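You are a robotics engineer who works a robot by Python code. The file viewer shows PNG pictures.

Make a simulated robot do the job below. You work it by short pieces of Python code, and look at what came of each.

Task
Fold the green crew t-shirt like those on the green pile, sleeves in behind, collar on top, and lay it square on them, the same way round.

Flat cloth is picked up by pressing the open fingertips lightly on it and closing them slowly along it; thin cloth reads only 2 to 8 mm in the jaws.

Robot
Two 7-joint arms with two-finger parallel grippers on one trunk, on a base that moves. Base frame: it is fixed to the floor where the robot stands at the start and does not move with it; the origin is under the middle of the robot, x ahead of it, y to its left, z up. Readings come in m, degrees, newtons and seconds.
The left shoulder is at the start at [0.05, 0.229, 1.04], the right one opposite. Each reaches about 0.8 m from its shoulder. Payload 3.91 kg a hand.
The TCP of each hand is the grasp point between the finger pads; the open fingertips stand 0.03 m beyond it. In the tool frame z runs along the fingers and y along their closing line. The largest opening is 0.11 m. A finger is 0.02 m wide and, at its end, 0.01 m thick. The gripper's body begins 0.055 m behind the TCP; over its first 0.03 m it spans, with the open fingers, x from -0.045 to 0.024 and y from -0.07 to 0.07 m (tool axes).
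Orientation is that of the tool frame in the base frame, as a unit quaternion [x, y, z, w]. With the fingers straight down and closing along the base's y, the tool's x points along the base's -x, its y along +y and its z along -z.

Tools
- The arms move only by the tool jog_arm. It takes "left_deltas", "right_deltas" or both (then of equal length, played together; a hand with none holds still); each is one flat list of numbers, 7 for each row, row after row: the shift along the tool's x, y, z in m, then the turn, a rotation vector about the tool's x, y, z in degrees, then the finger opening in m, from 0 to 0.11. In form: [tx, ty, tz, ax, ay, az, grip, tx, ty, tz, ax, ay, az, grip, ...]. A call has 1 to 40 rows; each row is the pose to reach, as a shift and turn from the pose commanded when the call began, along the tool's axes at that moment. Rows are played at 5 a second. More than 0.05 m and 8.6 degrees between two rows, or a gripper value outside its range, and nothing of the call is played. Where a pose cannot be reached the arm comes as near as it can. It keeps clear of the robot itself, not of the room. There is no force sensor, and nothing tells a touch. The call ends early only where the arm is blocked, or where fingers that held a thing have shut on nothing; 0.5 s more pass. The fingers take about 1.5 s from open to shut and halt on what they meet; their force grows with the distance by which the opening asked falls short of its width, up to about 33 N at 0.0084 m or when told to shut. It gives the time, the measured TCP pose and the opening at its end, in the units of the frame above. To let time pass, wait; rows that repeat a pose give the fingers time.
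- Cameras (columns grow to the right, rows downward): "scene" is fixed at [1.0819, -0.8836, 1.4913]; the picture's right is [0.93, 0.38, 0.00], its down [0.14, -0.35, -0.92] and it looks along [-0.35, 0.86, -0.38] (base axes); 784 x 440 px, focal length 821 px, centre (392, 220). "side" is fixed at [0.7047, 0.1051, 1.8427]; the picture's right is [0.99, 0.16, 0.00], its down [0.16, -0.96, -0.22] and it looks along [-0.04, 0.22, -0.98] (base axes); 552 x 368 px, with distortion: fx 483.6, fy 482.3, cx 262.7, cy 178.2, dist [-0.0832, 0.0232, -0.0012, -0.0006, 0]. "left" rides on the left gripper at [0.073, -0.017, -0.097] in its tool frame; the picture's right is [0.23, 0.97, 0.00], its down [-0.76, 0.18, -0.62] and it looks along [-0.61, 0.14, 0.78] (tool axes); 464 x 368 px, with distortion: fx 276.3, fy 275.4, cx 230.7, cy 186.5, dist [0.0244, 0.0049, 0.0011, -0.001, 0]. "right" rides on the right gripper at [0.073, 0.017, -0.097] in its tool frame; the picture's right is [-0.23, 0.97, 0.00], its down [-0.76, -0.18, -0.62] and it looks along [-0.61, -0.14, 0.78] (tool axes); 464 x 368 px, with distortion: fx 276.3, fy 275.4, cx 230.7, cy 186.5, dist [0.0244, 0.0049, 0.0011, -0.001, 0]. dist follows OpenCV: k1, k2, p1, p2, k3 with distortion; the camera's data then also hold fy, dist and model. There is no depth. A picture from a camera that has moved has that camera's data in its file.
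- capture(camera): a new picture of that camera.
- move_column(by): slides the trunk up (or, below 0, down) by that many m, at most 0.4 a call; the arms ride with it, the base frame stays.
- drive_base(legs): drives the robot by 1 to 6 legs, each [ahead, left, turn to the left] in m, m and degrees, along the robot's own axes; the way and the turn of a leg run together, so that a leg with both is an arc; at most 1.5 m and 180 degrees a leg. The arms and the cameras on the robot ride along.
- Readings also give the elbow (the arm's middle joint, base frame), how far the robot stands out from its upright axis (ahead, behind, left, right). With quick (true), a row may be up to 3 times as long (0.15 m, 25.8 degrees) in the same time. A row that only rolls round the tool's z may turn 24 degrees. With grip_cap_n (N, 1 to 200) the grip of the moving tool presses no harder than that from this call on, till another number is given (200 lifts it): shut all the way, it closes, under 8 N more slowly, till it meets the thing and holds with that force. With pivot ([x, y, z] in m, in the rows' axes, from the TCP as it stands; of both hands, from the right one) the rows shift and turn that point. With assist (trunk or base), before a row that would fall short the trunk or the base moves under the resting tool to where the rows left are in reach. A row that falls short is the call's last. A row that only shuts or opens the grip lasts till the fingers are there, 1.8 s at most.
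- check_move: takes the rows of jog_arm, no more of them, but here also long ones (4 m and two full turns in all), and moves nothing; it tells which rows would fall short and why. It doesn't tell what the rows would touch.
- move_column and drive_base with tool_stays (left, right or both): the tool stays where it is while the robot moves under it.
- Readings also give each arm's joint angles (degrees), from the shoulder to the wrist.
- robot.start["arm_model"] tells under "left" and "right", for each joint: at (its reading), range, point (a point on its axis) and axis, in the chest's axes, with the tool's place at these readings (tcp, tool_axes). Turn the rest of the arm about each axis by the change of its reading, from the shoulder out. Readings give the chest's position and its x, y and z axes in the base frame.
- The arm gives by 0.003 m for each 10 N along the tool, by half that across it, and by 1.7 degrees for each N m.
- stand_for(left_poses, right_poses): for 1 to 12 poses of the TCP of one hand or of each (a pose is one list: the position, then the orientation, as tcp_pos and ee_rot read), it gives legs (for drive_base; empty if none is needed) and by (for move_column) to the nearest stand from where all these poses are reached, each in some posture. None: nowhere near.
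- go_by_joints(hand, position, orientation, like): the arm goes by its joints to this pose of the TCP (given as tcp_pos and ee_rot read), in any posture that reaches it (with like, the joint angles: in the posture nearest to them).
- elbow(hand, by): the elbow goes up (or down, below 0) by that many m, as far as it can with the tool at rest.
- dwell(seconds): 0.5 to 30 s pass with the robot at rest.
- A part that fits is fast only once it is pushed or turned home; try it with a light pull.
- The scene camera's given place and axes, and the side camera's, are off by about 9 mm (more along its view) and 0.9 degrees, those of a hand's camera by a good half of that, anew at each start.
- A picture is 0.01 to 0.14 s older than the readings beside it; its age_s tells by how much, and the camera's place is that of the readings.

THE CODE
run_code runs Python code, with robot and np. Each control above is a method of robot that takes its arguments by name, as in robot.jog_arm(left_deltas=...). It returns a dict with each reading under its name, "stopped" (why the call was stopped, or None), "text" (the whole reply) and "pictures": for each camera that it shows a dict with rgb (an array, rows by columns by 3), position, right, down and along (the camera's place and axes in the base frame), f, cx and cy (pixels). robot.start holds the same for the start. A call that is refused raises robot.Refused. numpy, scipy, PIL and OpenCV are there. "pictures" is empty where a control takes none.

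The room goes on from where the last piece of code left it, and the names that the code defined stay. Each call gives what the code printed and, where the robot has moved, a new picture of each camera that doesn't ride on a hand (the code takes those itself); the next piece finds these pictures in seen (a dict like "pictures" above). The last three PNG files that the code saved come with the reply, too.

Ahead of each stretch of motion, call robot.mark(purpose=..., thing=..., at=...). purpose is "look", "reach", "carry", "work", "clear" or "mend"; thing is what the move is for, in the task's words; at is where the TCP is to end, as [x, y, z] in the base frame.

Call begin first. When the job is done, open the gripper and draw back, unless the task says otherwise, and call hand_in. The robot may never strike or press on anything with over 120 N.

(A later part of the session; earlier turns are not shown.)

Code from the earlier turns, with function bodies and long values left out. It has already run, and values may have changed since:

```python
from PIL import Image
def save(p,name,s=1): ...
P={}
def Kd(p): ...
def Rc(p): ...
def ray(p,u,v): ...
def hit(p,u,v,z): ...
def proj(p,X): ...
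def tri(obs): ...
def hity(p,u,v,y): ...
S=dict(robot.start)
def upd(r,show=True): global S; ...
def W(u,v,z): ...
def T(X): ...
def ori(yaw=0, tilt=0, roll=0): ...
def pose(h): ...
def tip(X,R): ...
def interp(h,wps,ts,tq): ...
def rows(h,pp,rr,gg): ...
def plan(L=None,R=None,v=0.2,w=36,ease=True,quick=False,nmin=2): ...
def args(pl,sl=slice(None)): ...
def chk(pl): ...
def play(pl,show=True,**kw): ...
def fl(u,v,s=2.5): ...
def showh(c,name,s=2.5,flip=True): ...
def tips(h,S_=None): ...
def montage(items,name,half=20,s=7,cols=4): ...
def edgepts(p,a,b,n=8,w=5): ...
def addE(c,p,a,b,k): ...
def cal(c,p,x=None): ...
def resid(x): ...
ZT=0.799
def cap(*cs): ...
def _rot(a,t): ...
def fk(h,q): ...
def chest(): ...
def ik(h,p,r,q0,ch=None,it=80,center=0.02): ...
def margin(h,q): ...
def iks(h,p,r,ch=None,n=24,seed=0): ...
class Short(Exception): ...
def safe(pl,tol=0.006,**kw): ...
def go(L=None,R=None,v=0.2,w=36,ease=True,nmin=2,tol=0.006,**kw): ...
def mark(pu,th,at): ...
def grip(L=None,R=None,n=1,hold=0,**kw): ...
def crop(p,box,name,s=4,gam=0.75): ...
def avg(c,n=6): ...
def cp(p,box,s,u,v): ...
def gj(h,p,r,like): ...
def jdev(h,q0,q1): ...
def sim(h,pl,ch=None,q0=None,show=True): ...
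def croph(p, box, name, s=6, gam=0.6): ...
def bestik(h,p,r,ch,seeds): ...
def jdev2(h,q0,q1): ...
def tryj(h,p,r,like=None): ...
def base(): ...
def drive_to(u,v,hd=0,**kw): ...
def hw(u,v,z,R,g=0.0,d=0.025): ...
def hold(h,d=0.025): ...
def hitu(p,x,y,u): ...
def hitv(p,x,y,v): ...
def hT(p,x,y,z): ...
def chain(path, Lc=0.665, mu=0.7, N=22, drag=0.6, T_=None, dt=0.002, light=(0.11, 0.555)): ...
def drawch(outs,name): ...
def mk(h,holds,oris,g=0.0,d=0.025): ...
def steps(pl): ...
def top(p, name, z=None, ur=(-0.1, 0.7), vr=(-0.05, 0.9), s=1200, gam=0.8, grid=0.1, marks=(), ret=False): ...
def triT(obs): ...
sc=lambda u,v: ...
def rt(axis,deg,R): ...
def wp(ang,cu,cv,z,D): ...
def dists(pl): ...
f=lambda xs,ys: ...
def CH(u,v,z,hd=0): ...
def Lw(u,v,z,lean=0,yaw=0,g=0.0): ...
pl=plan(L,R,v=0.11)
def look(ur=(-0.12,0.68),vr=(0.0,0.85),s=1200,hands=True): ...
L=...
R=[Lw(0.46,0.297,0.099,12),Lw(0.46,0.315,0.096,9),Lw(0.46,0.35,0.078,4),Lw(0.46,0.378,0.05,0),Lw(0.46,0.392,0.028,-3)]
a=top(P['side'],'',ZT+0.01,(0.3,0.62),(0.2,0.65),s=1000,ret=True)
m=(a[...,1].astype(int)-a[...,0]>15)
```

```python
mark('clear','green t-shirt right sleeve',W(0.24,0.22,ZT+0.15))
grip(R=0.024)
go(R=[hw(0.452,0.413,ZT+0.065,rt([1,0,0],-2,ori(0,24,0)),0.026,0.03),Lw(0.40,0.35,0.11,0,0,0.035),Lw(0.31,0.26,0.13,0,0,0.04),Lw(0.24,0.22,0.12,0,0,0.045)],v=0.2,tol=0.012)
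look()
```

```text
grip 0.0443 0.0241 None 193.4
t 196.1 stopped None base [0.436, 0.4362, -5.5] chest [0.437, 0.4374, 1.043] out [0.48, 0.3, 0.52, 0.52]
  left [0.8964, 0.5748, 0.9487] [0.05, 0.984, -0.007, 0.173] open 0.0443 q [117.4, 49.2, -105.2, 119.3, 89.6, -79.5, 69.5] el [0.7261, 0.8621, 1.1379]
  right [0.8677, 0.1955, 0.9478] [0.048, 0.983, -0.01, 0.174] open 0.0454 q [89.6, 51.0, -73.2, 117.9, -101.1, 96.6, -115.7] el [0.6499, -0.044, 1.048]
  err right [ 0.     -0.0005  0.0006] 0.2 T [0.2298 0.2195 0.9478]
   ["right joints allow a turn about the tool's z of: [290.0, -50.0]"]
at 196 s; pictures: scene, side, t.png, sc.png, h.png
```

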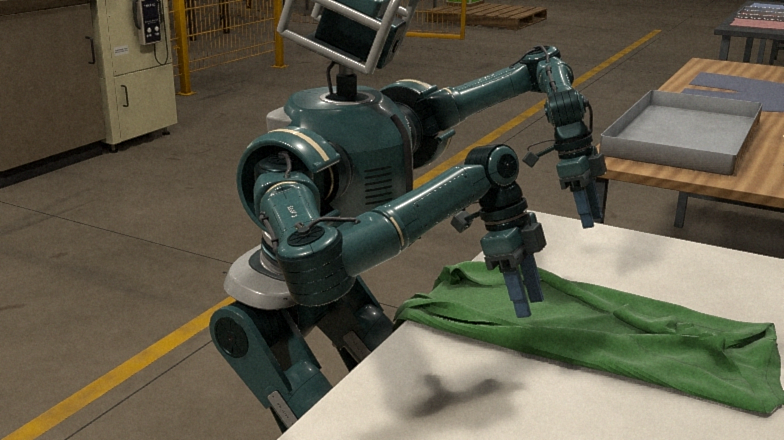

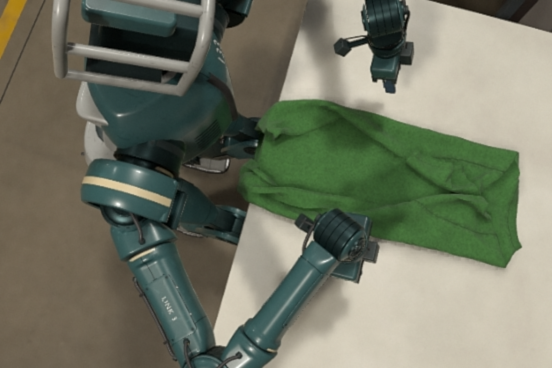

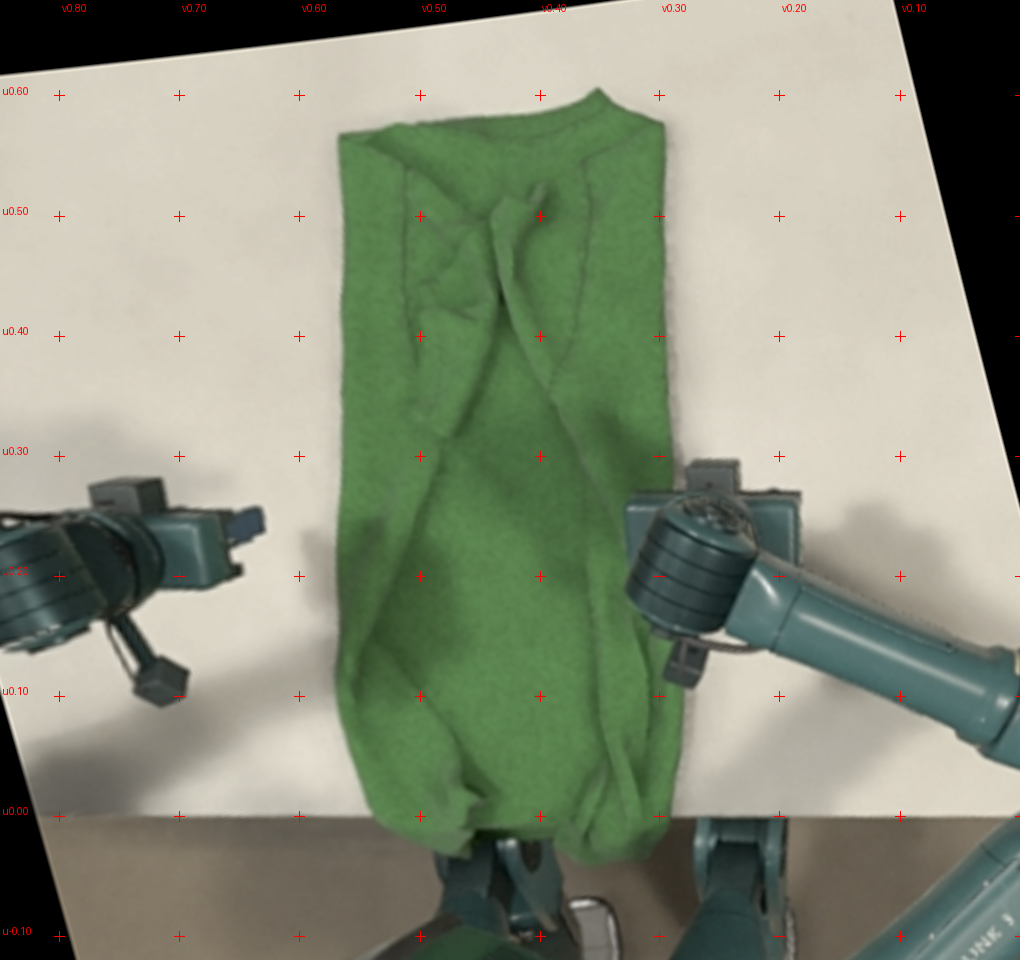

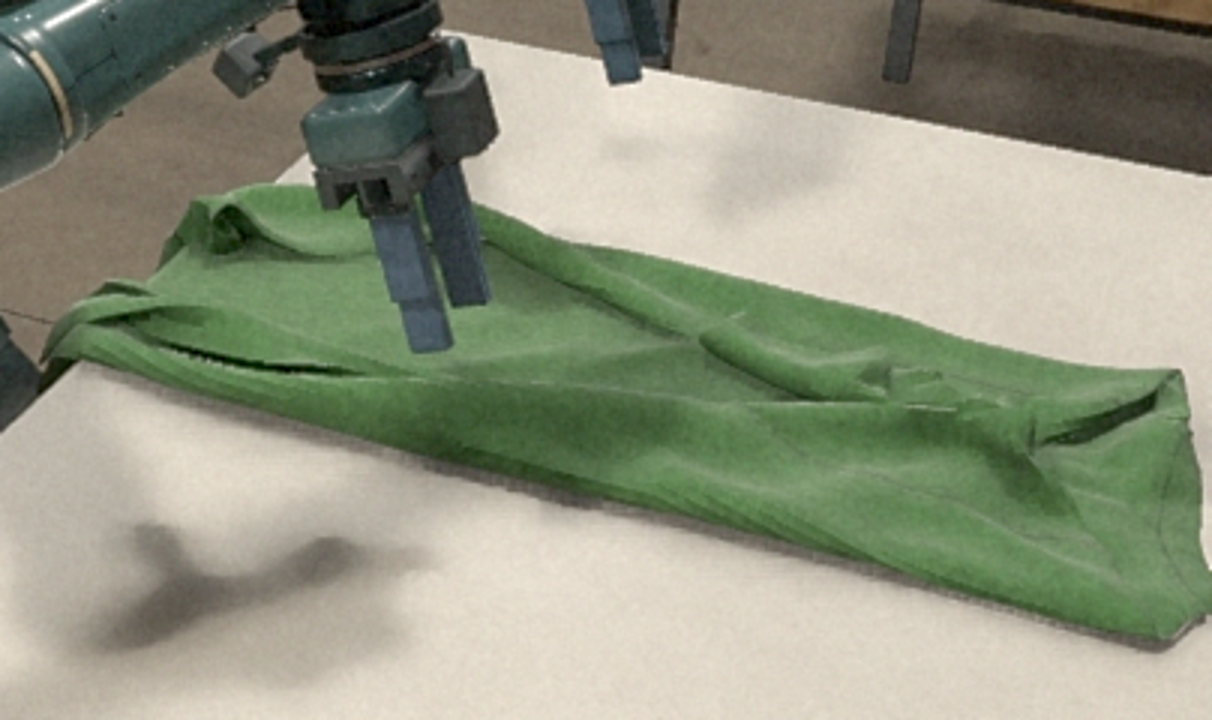

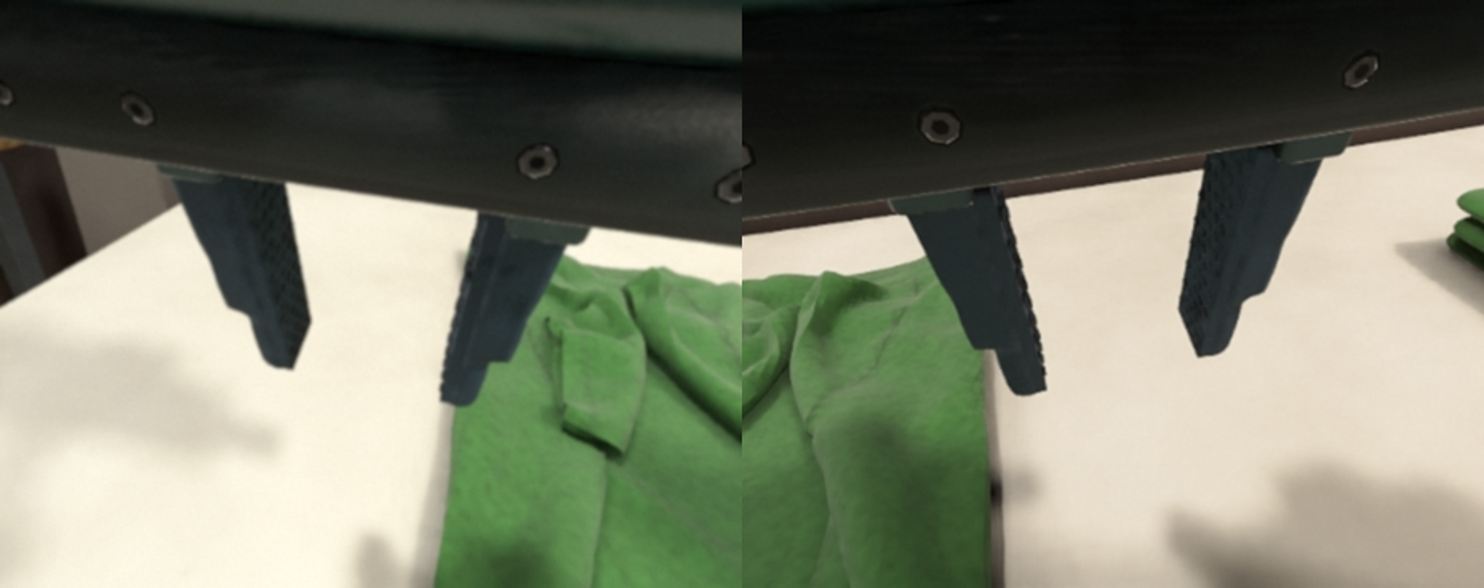

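```python
P11={k:avg(k,6) for k in('scene','side','left','right')}
crop(P11['scene'],(385,245,625,385),'a.png',5.5)
top(P11['side'],'t.png',ZT+0.01,(-0.08,0.34),(0.24,0.62),s=2400,gam=1.0,grid=0.05)
a=np.array(Image.open('t.png')).astype(float); a=np.clip((a-30)*2.2,0,255); Image.fromarray(a.astype('uint8')).save('t.png')
for px in[(528,264),(500,262),(470,262),(455,267),(560,278)]:
    print(px,[hT(P11['scene'],*px,ZT+z).round(3) for z in(0.02,0.04,0.06)])
```

```text
(528, 264) [array([0.122, 0.58 , 0.819]), array([0.135, 0.538, 0.839]), array([0.148, 0.496, 0.859])]
(500, 262) [array([0.071, 0.561, 0.819]), array([0.086, 0.52 , 0.839]), array([0.1  , 0.478, 0.859])]
(470, 262) [array([0.02 , 0.531, 0.819]), array([0.036, 0.491, 0.839]), array([0.052, 0.45 , 0.859])]
(455, 267) [array([0.004, 0.496, 0.819]), array([0.021, 0.456, 0.839]), array([0.037, 0.417, 0.859])]
(560, 278) [array([0.195, 0.551, 0.819]), array([0.206, 0.51 , 0.839]), array([0.216, 0.468, 0.859])]
at 196 s; pictures: a.png, t.png
```

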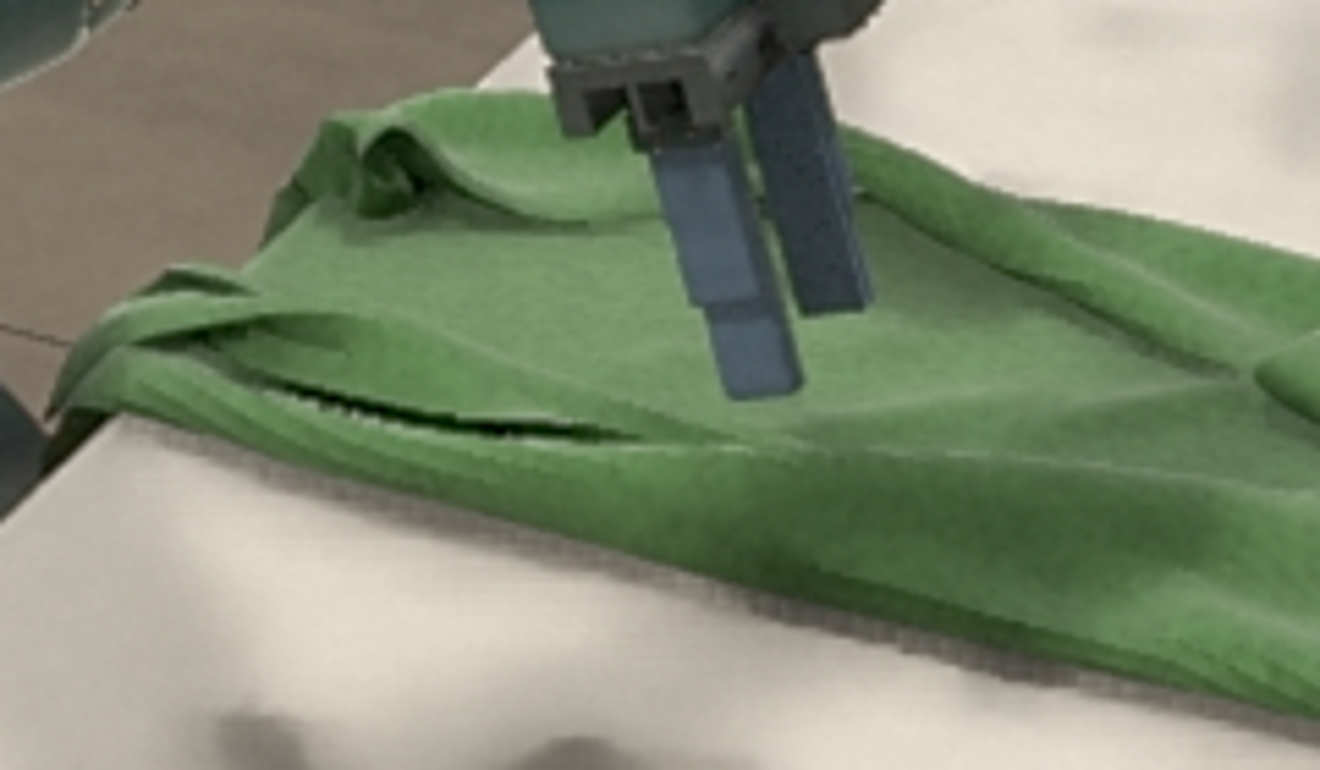

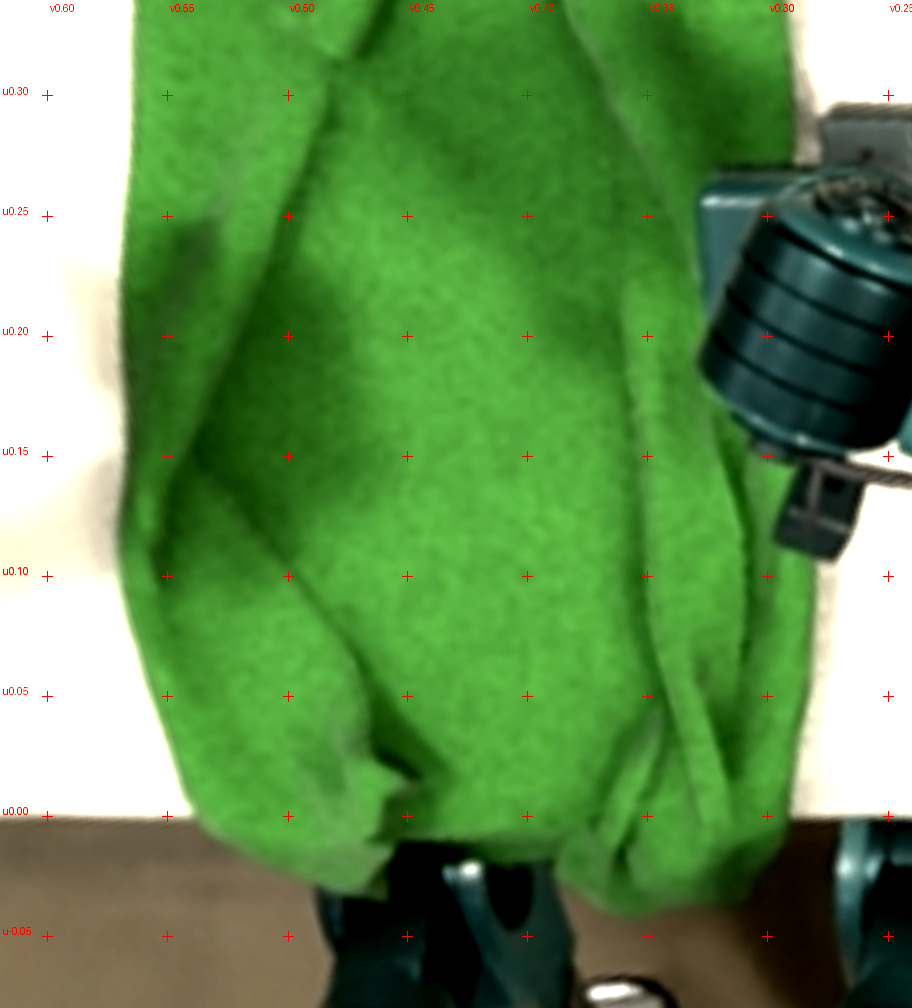

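```python
mark('reach','green t-shirt side flaps near the hem',W(0.08,0.525,ZT+0.12))
go(L=[hw(0.075,0.53,ZT+0.09,ori(0,0,0),0.035,0.03)],R=[hw(0.075,0.315,ZT+0.09,ori(0,0,0),0.035,0.03)],v=0.18,tol=0.012)
cap('left','right','scene','side'); showh('left','l.png',2.5); showh('right','r.png',2.5)
```

```text
t 197.9 stopped None base [0.436, 0.4362, -5.5] chest [0.4371, 0.4374, 1.0431] out [0.37, 0.3, 0.47, 0.46]
  left [0.7442, 0.5192, 0.9198] [0.048, 0.999, 0.001, -0.002] open 0.0346 q [116.5, 38.9, -101.6, 132.5, 109.1, -80.6, 90.1] el [0.7551, 0.8158, 1.153]
  right [0.7233, 0.3063, 0.9198] [0.051, 0.999, 0.003, -0.002] open 0.0342 q [91.8, 36.7, -76.8, 131.6, -79.2, 99.3, -83.9] el [0.706, 0.01, 1.056]
  err left [-0.0004 -0.0007  0.0008] 0.3 T [0.0746 0.5293 0.9198]
  err right [0.0001 0.0004 0.0008] 0.4 T [0.0751 0.3154 0.9198]
   ["left joints allow a turn about the tool's z of: [270.0, -120.0]", "right joints allow a turn about the tool's z of: [260.0, -90.0]"]
at 198 s; pictures: scene, side, l.png, r.png
```

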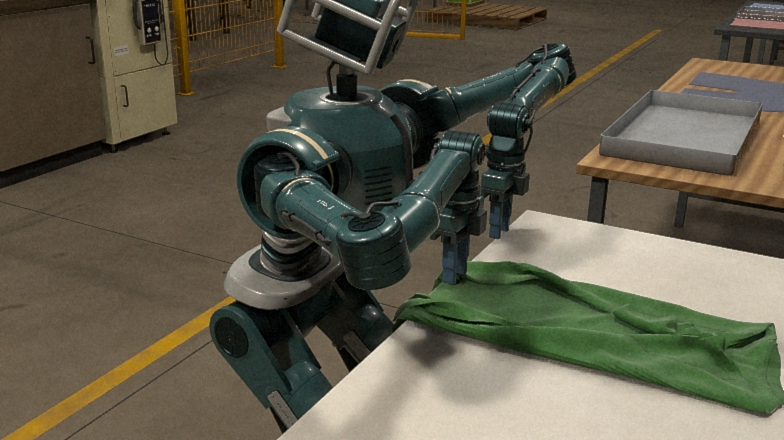

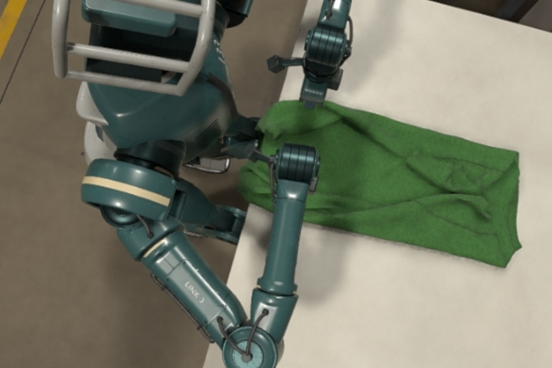

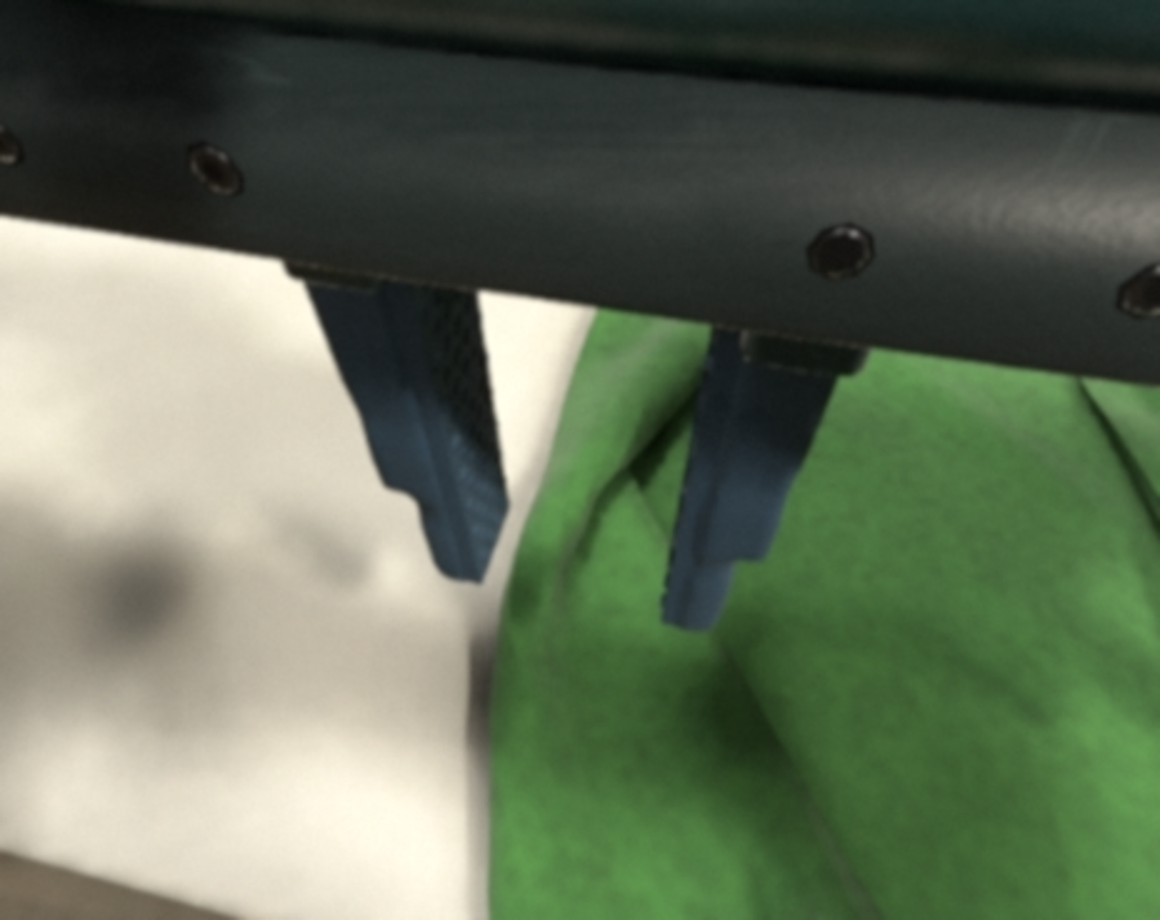

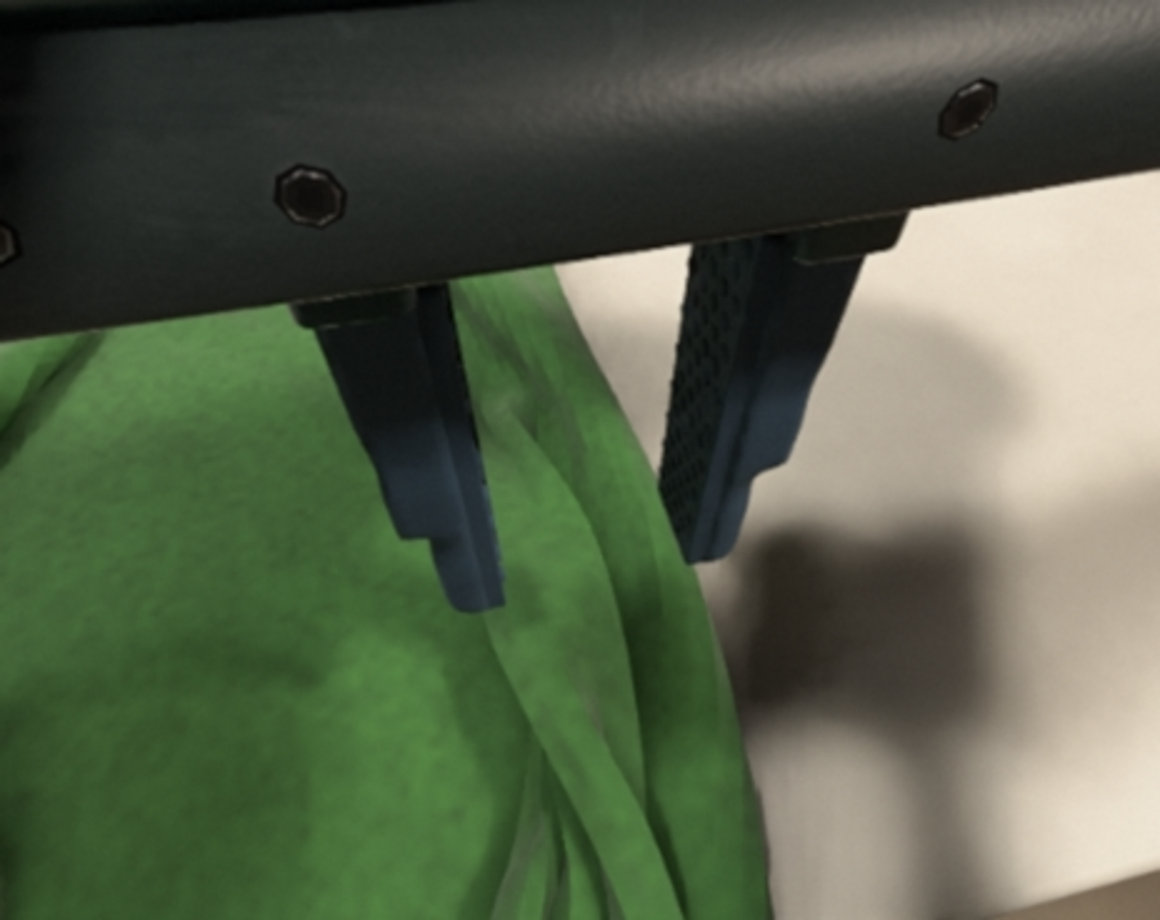

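```python
P12={k:avg(k,6) for k in('scene','side','left','right')}
def enh(name,lo=25,k=2.0):
    a=np.array(Image.open(name)).astype(float); g=a[...,1]; 
    b=np.clip((a-lo)*k,0,255); Image.fromarray(b.astype('uint8')).save(name)
top(P12['left'],'a.png',ZT+0.018,(0.0,0.26),(0.40,0.62),s=3600,gam=1,grid=0.02); enh('a.png',20,1.7)
top(P12['right'],'b.png',ZT+0.018,(0.0,0.26),(0.23,0.45),s=3600,gam=1,grid=0.02); enh('b.png',20,1.7)
crop(P12['scene'],(385,245,625,385),'c.png',5.5)
```

```text
at 198 s; pictures: a.png, b.png, c.png
```

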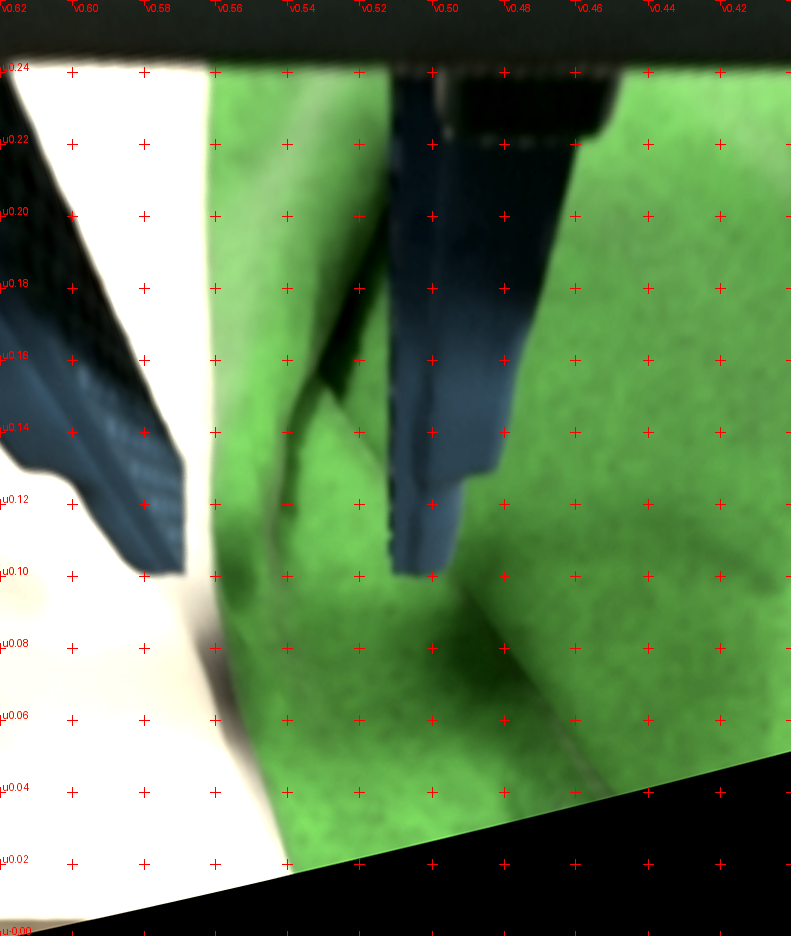

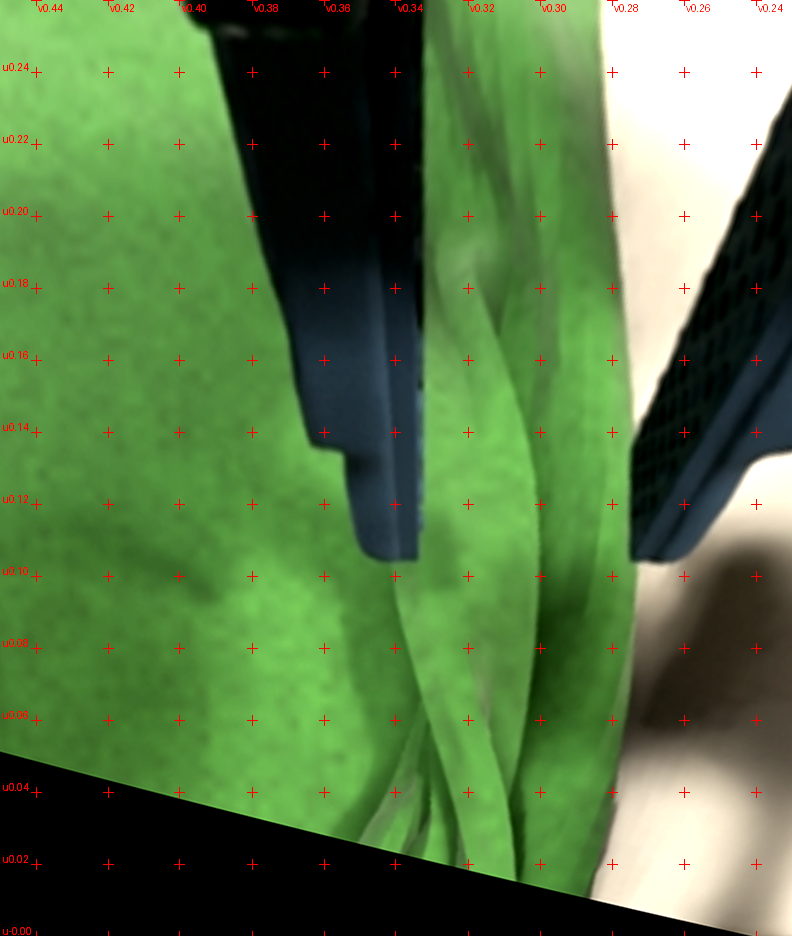

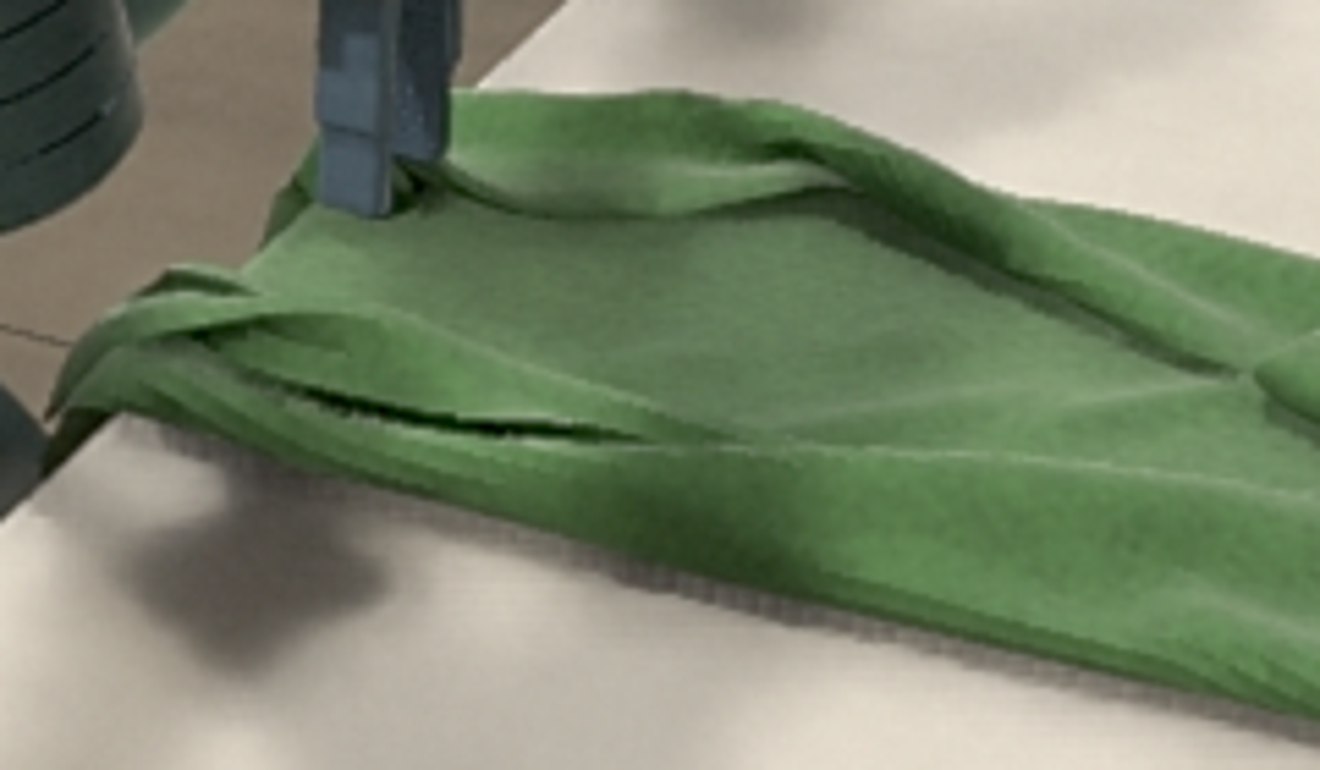

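```python
def curve_tri(pa,pts_a,pb,pts_b_T,zb):
    # pts_a: pixels in camera a; pts_b_T: polyline (u,v) seen by b when rectified at zb
    cb=T(pb['position']); out=[]
    for px in pts_a:
        best=None
        for z in np.arange(0.0,0.06,0.0005):
            X=hT(pa,*px,ZT+z); k=(cb[2]-zb)/(cb[2]-X[2]); q=cb[:2]+(X[:2]-cb[:2])*k
            B=np.array(pts_b_T); vb=np.interp(q[0],B[:,0],B[:,1]); d=abs(vb-q[1])
            if best is None or d<best[0]: best=(d,X[0],X[1],z)
        out.append(np.round(best,4))
    return np.array(out)
c=lambda x,y:(385+x/5.5-0.5,245+y/5.5-0.5)
seamL=[(0.04,0.451),(0.06,0.465),(0.08,0.481),(0.10,0.495),(0.13,0.513),(0.153,0.531)]
print('left seam (upper lip)');print(curve_tri(P12['scene'],[c(560,207),c(650,203),c(740,188),c(820,172)],P12['left'],seamL,ZT+0.018))
print('left seam (lower lip)');print(curve_tri(P12['scene'],[c(560,217),c(650,216),c(740,203),c(820,190)],P12['left'],seamL,ZT+0.018))
inR=[(0.02,0.32),(0.04,0.325),(0.06,0.331),(0.08,0.337),(0.10,0.341),(0.14,0.344),(0.2,0.347)]
print('right inner');print(curve_tri(P12['scene'],[c(330,305),c(420,318),c(520,362),c(620,400)],P12['right'],inR,ZT+0.018))
outR=[(0.04,0.308),(0.06,0.303),(0.08,0.301),(0.11,0.30),(0.14,0.303),(0.16,0.31),(0.18,0.317)]
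print('right pleat');print(curve_tri(P12['scene'],[c(330,385),c(420,410),c(520,422),c(600,428)],P12['right'],outR,ZT+0.018))
```

```text
left seam (upper lip)
[[0.0003 0.0768 0.4763 0.014 ]
 [0.0003 0.1023 0.4946 0.014 ]
 [0.0002 0.1279 0.5121 0.0185]
 [0.0005 0.1497 0.5308 0.022 ]]
left seam (lower lip)
[[0.0005 0.0772 0.4759 0.0105]
 [0.0004 0.1029 0.4939 0.0095]
 [0.0004 0.1287 0.511  0.0135]
 [0.0002 0.151  0.5284 0.0165]]
right inner
[[0.0005 0.0559 0.3319 0.0365]
 [0.0003 0.0836 0.3388 0.036 ]
 [0.0004 0.1165 0.3417 0.028 ]
 [0.0004 0.149  0.3439 0.0225]]
right pleat
[[0.0001 0.0696 0.303  0.0255]
 [0.0001 0.1004 0.3014 0.026 ]
 [0.0001 0.1317 0.3044 0.029 ]
 [0.0003 0.1544 0.3122 0.0295]]
at 198 s; pictures: none, as the robot has not moved
```

```python
mark('reach','green t-shirt left side flap',W(0.132,0.518,ZT+0.043))
V0=ori(0,0,0)
go(L=[hw(0.125,0.518,ZT+0.05,V0,0.032,0.03),hw(0.132,0.518,ZT+0.013,V0,0.032,0.03)],R=[hw(0.095,0.305,ZT+0.085,V0,0.03,0.03),hw(0.10,0.30,ZT+0.085,V0,0.028,0.03)],v=0.09,tol=0.012)
cap('left'); showh('left','l0.png',2)
grip(L=0.0)
cap('left'); showh('left','l.png',2)
print(hold('left',0.03)-[0,0,ZT])
```

```text
t 199.7 stopped None base [0.436, 0.4362, -5.5] chest [0.437, 0.4374, 1.0436] out [0.4, 0.3, 0.46, 0.48]
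  left [0.8001, 0.5022, 0.8419] [0.052, 0.999, -0.002, 0.0] open 0.0313 q [106.2, 34.1, -109.7, 122.0, 96.0, -74.0, 84.3] el [0.783, 0.7921, 1.1119]
  right [0.7475, 0.2887, 0.9139] [0.051, 0.999, -0.001, -0.001] open 0.0274 q [90.5, 39.6, -77.5, 128.3, -81.6, 99.9, -90.4] el [0.696, -0.0021, 1.0499]
  err left [-0.0001 -0.     -0.0001] 0.3 T [0.1319 0.518  0.8419]
  err right [ 0.0009  0.0002 -0.0001] 0.2 T [0.1009 0.3003 0.9139]
   ["left joints allow a turn about the tool's z of: [250.0, -90.0]", "right joints allow a turn about the tool's z of: [260.0, -80.0]"]
grip 0.0 0.0274 None 200.5
[0.132  0.5178 0.0129]
at 201 s; pictures: scene, side, l0.png, l.png
```

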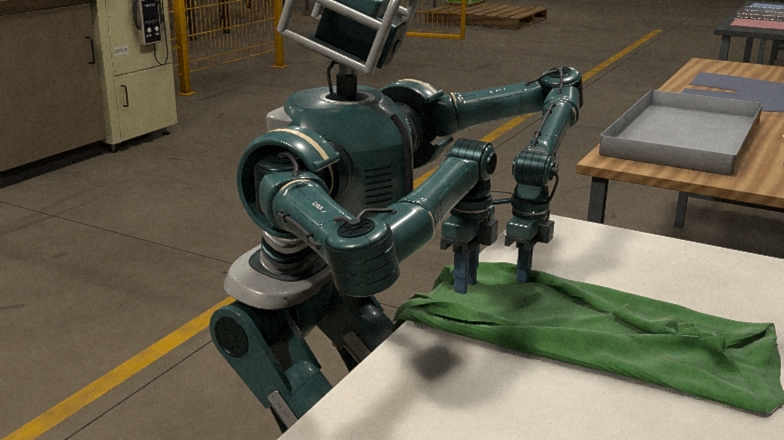

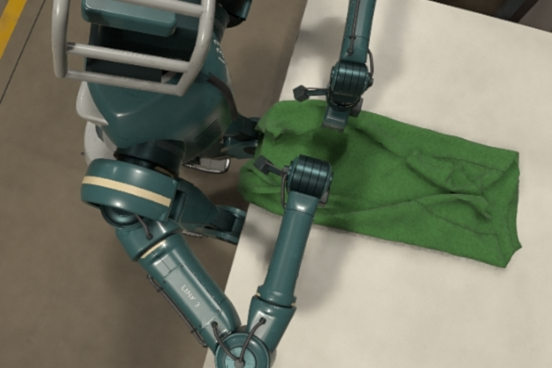

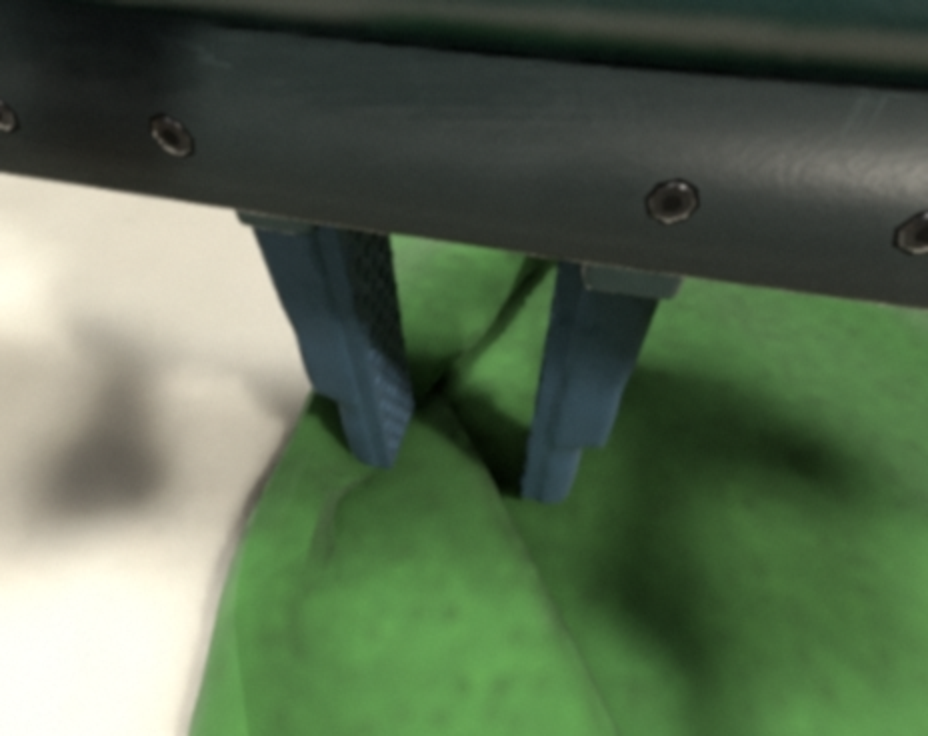

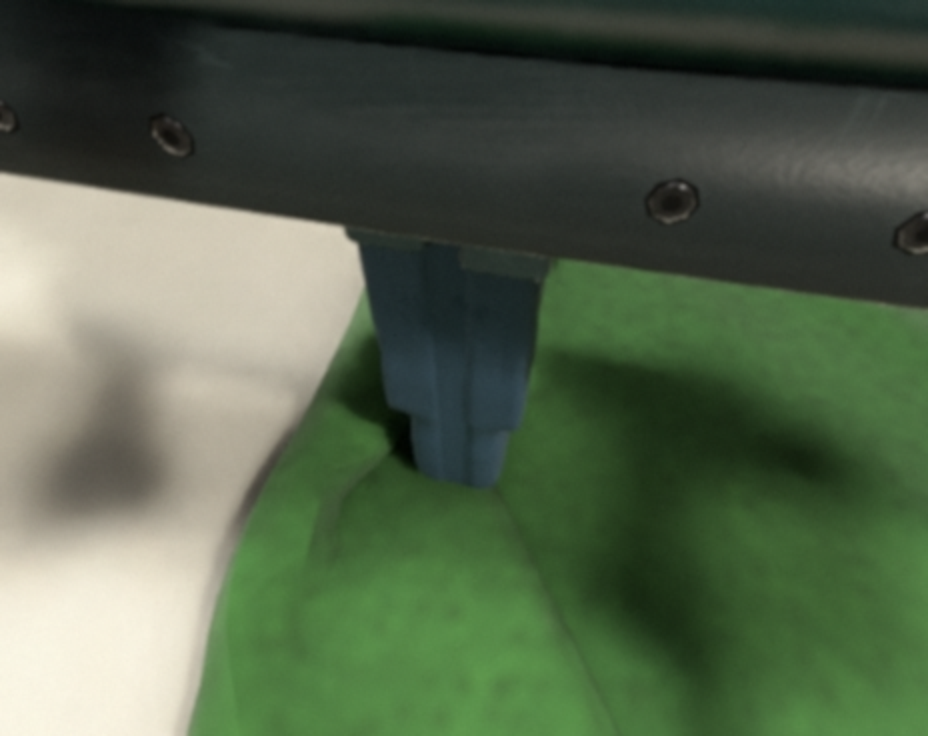

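```python
mark('mend','green t-shirt left side flap',W(0.126,0.514,ZT+0.0385))
go(L=[hw(0.128,0.514,ZT+0.028,V0,0.02,0.03),hw(0.124,0.513,ZT+0.028,V0,0.034,0.03),hw(0.124,0.513,ZT+0.0085,V0,0.034,0.03)],v=0.04,tol=0.012)
cap('left'); showh('left','l0.png',2)
print(hold('left',0.03)-[0,0,ZT])
```

```text
t 201.9 stopped None base [0.436, 0.4362, -5.5] chest [0.437, 0.4374, 1.0436] out [0.39, 0.3, 0.45, 0.48]
  left [0.7921, 0.4973, 0.8379] [0.05, 0.999, 0.003, -0.001] open 0.0338 q [105.5, 32.9, -109.6, 122.8, 95.3, -74.1, 87.0] el [0.7861, 0.7859, 1.11]
  right [0.7474, 0.2888, 0.914] [0.051, 0.999, -0.001, -0.001] open 0.0274 q [90.5, 39.6, -77.5, 128.3, -81.7, 99.9, -90.4] el [0.696, -0.0021, 1.0499]
  err left [ 0.0004 -0.0008  0.0004] 0.4 T [0.1245 0.5123 0.8379]
   ["left joints allow a turn about the tool's z of: [260.0, -100.0]"]
[0.1244 0.5125 0.0089]
at 202 s; pictures: scene, side, l0.png
```

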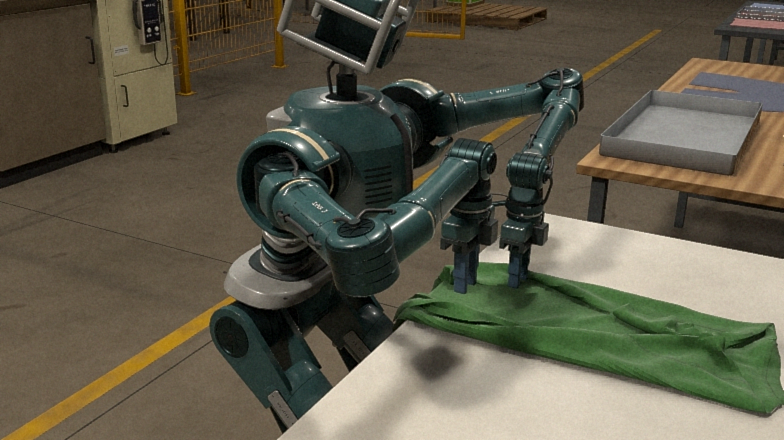

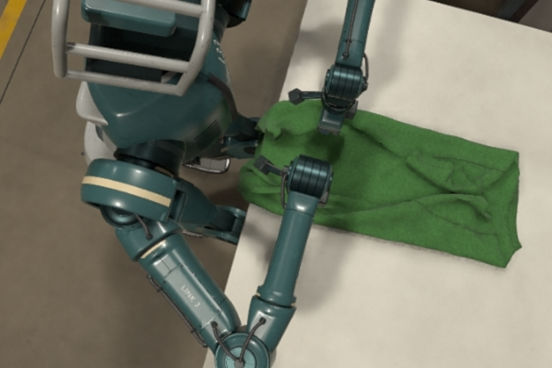

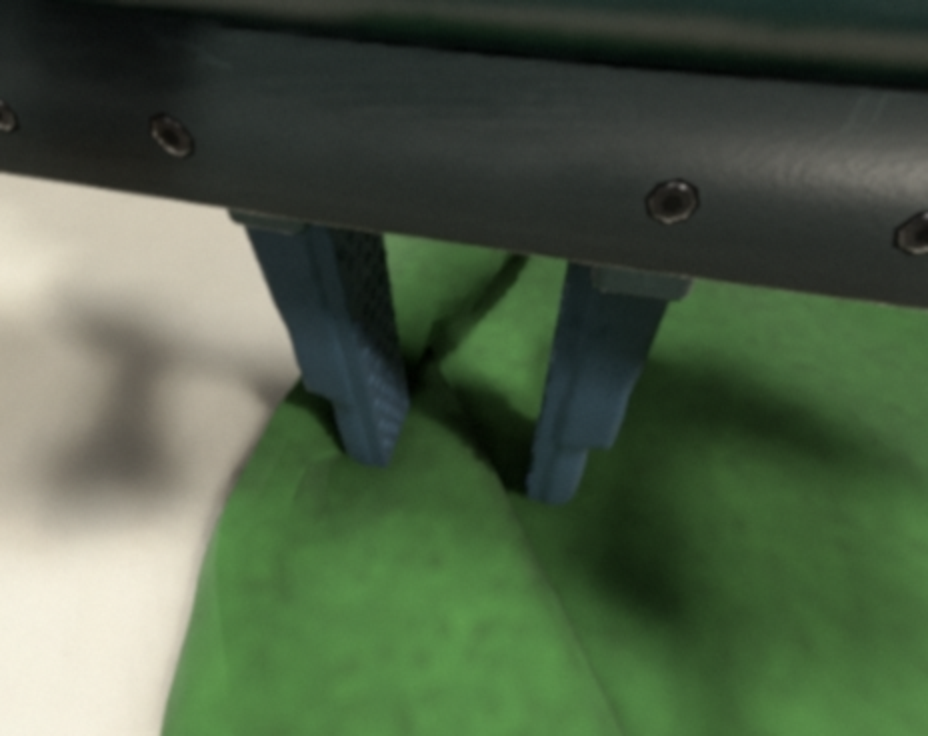

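```python
go(L=[hw(0.124,0.5125,ZT+0.0072,V0,0.03,0.03),hw(0.124,0.5125,ZT+0.0072,V0,0.0,0.03)],nmin=3,ease=False,tol=0.012)
cap('left'); showh('left','l.png',2)
print(hold('left',0.03)-[0,0,ZT],S['left_opening'])
```

```text
t 207.5 stopped None base [0.436, 0.4362, -5.5] chest [0.437, 0.4374, 1.0436] out [0.39, 0.3, 0.45, 0.48]
  left [0.7915, 0.4979, 0.8364] [0.05, 0.999, -0.001, 0.001] open 0.0032 q [105.3, 33.2, -109.7, 123.2, 94.7, -73.7, 87.2] el [0.785, 0.788, 1.1081]
  right [0.7474, 0.2888, 0.914] [0.051, 0.999, -0.001, -0.001] open 0.0274 q [90.5, 39.6, -77.5, 128.3, -81.6, 99.9, -90.4] el [0.696, -0.0021, 1.0499]
  err left [-0.0001  0.0003  0.0002] 0.2 T [0.1238 0.5128 0.8364]
   ["left joints allow a turn about the tool's z of: [260.0, -80.0]"]
[0.1239 0.5128 0.0074] 0.0032
at 208 s; pictures: scene, side, l.png
```

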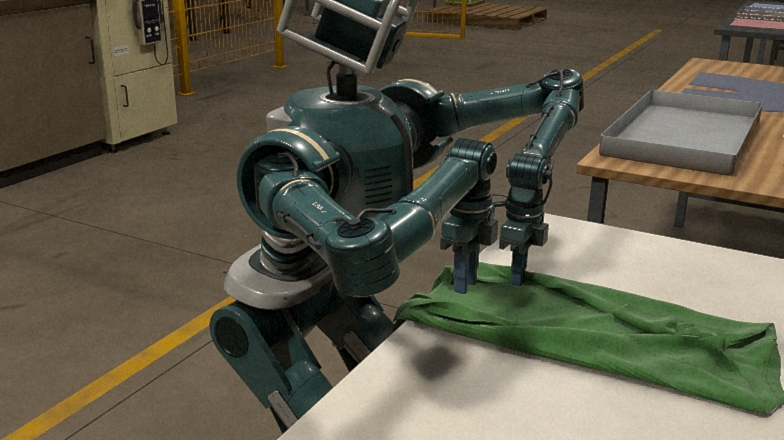

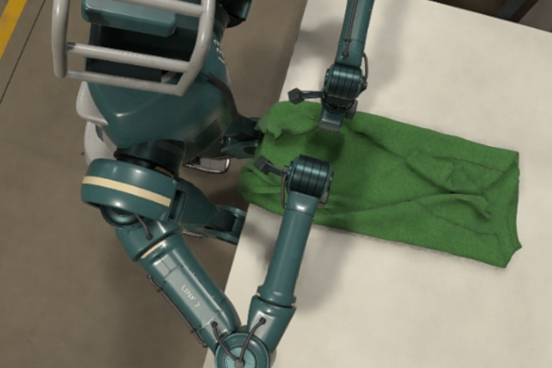

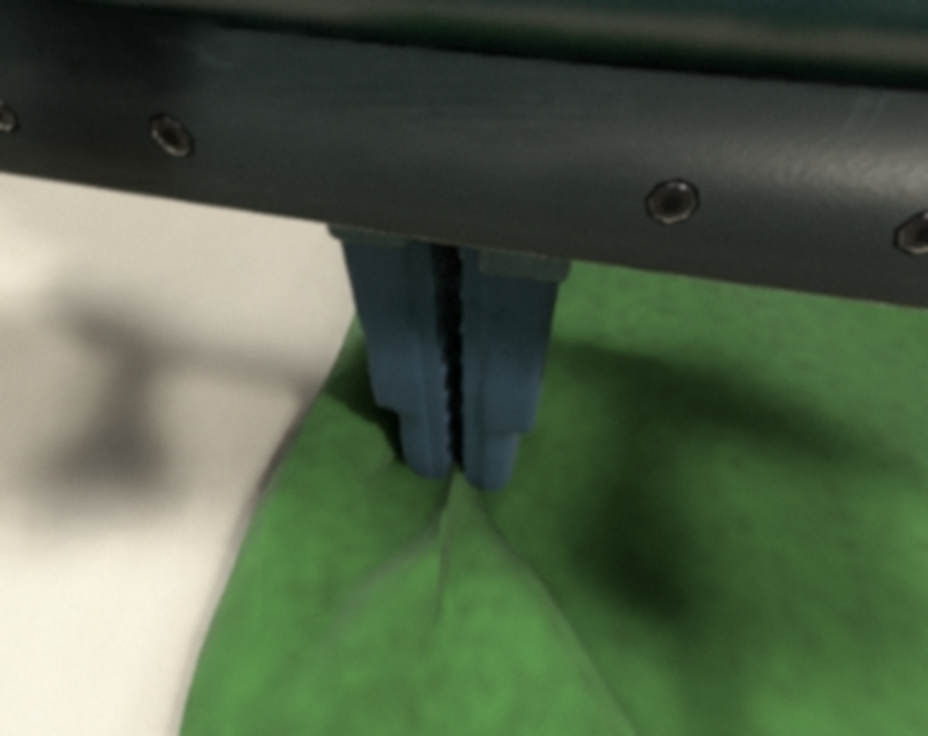

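```python
mark('work','green t-shirt: smooth the left side flap',W(0.122,0.478,ZT+0.05))
go(L=[hw(0.124,0.508,ZT+0.024,V0,0,0.03),hw(0.123,0.492,ZT+0.028,V0,0,0.03),hw(0.122,0.478,ZT+0.02,V0,0,0.03)],v=0.06,tol=0.012)
look()
```

```text
t 208.8 stopped None base [0.436, 0.4362, -5.5] chest [0.437, 0.4376, 1.0424] out [0.39, 0.3, 0.41, 0.48]
  left [0.7857, 0.4634, 0.8482] [0.05, 0.999, 0.0, 0.001] open 0.0029 q [106.6, 26.4, -107.7, 120.2, 97.9, -74.0, 90.4] el [0.7959, 0.753, 1.1181]
  right [0.7475, 0.2888, 0.9141] [0.051, 0.999, -0.001, -0.001] open 0.0274 q [90.6, 39.6, -77.4, 128.2, -81.4, 100.0, -90.4] el [0.6958, -0.0021, 1.0491]
  err left [-0.0005 -0.     -0.0008] 0.1 T [0.1215 0.4779 0.8482]
   ["left joints allow a turn about the tool's z of: [260.0, -80.0]"]
at 209 s; pictures: scene, side, t.png, sc.png, h.png
```

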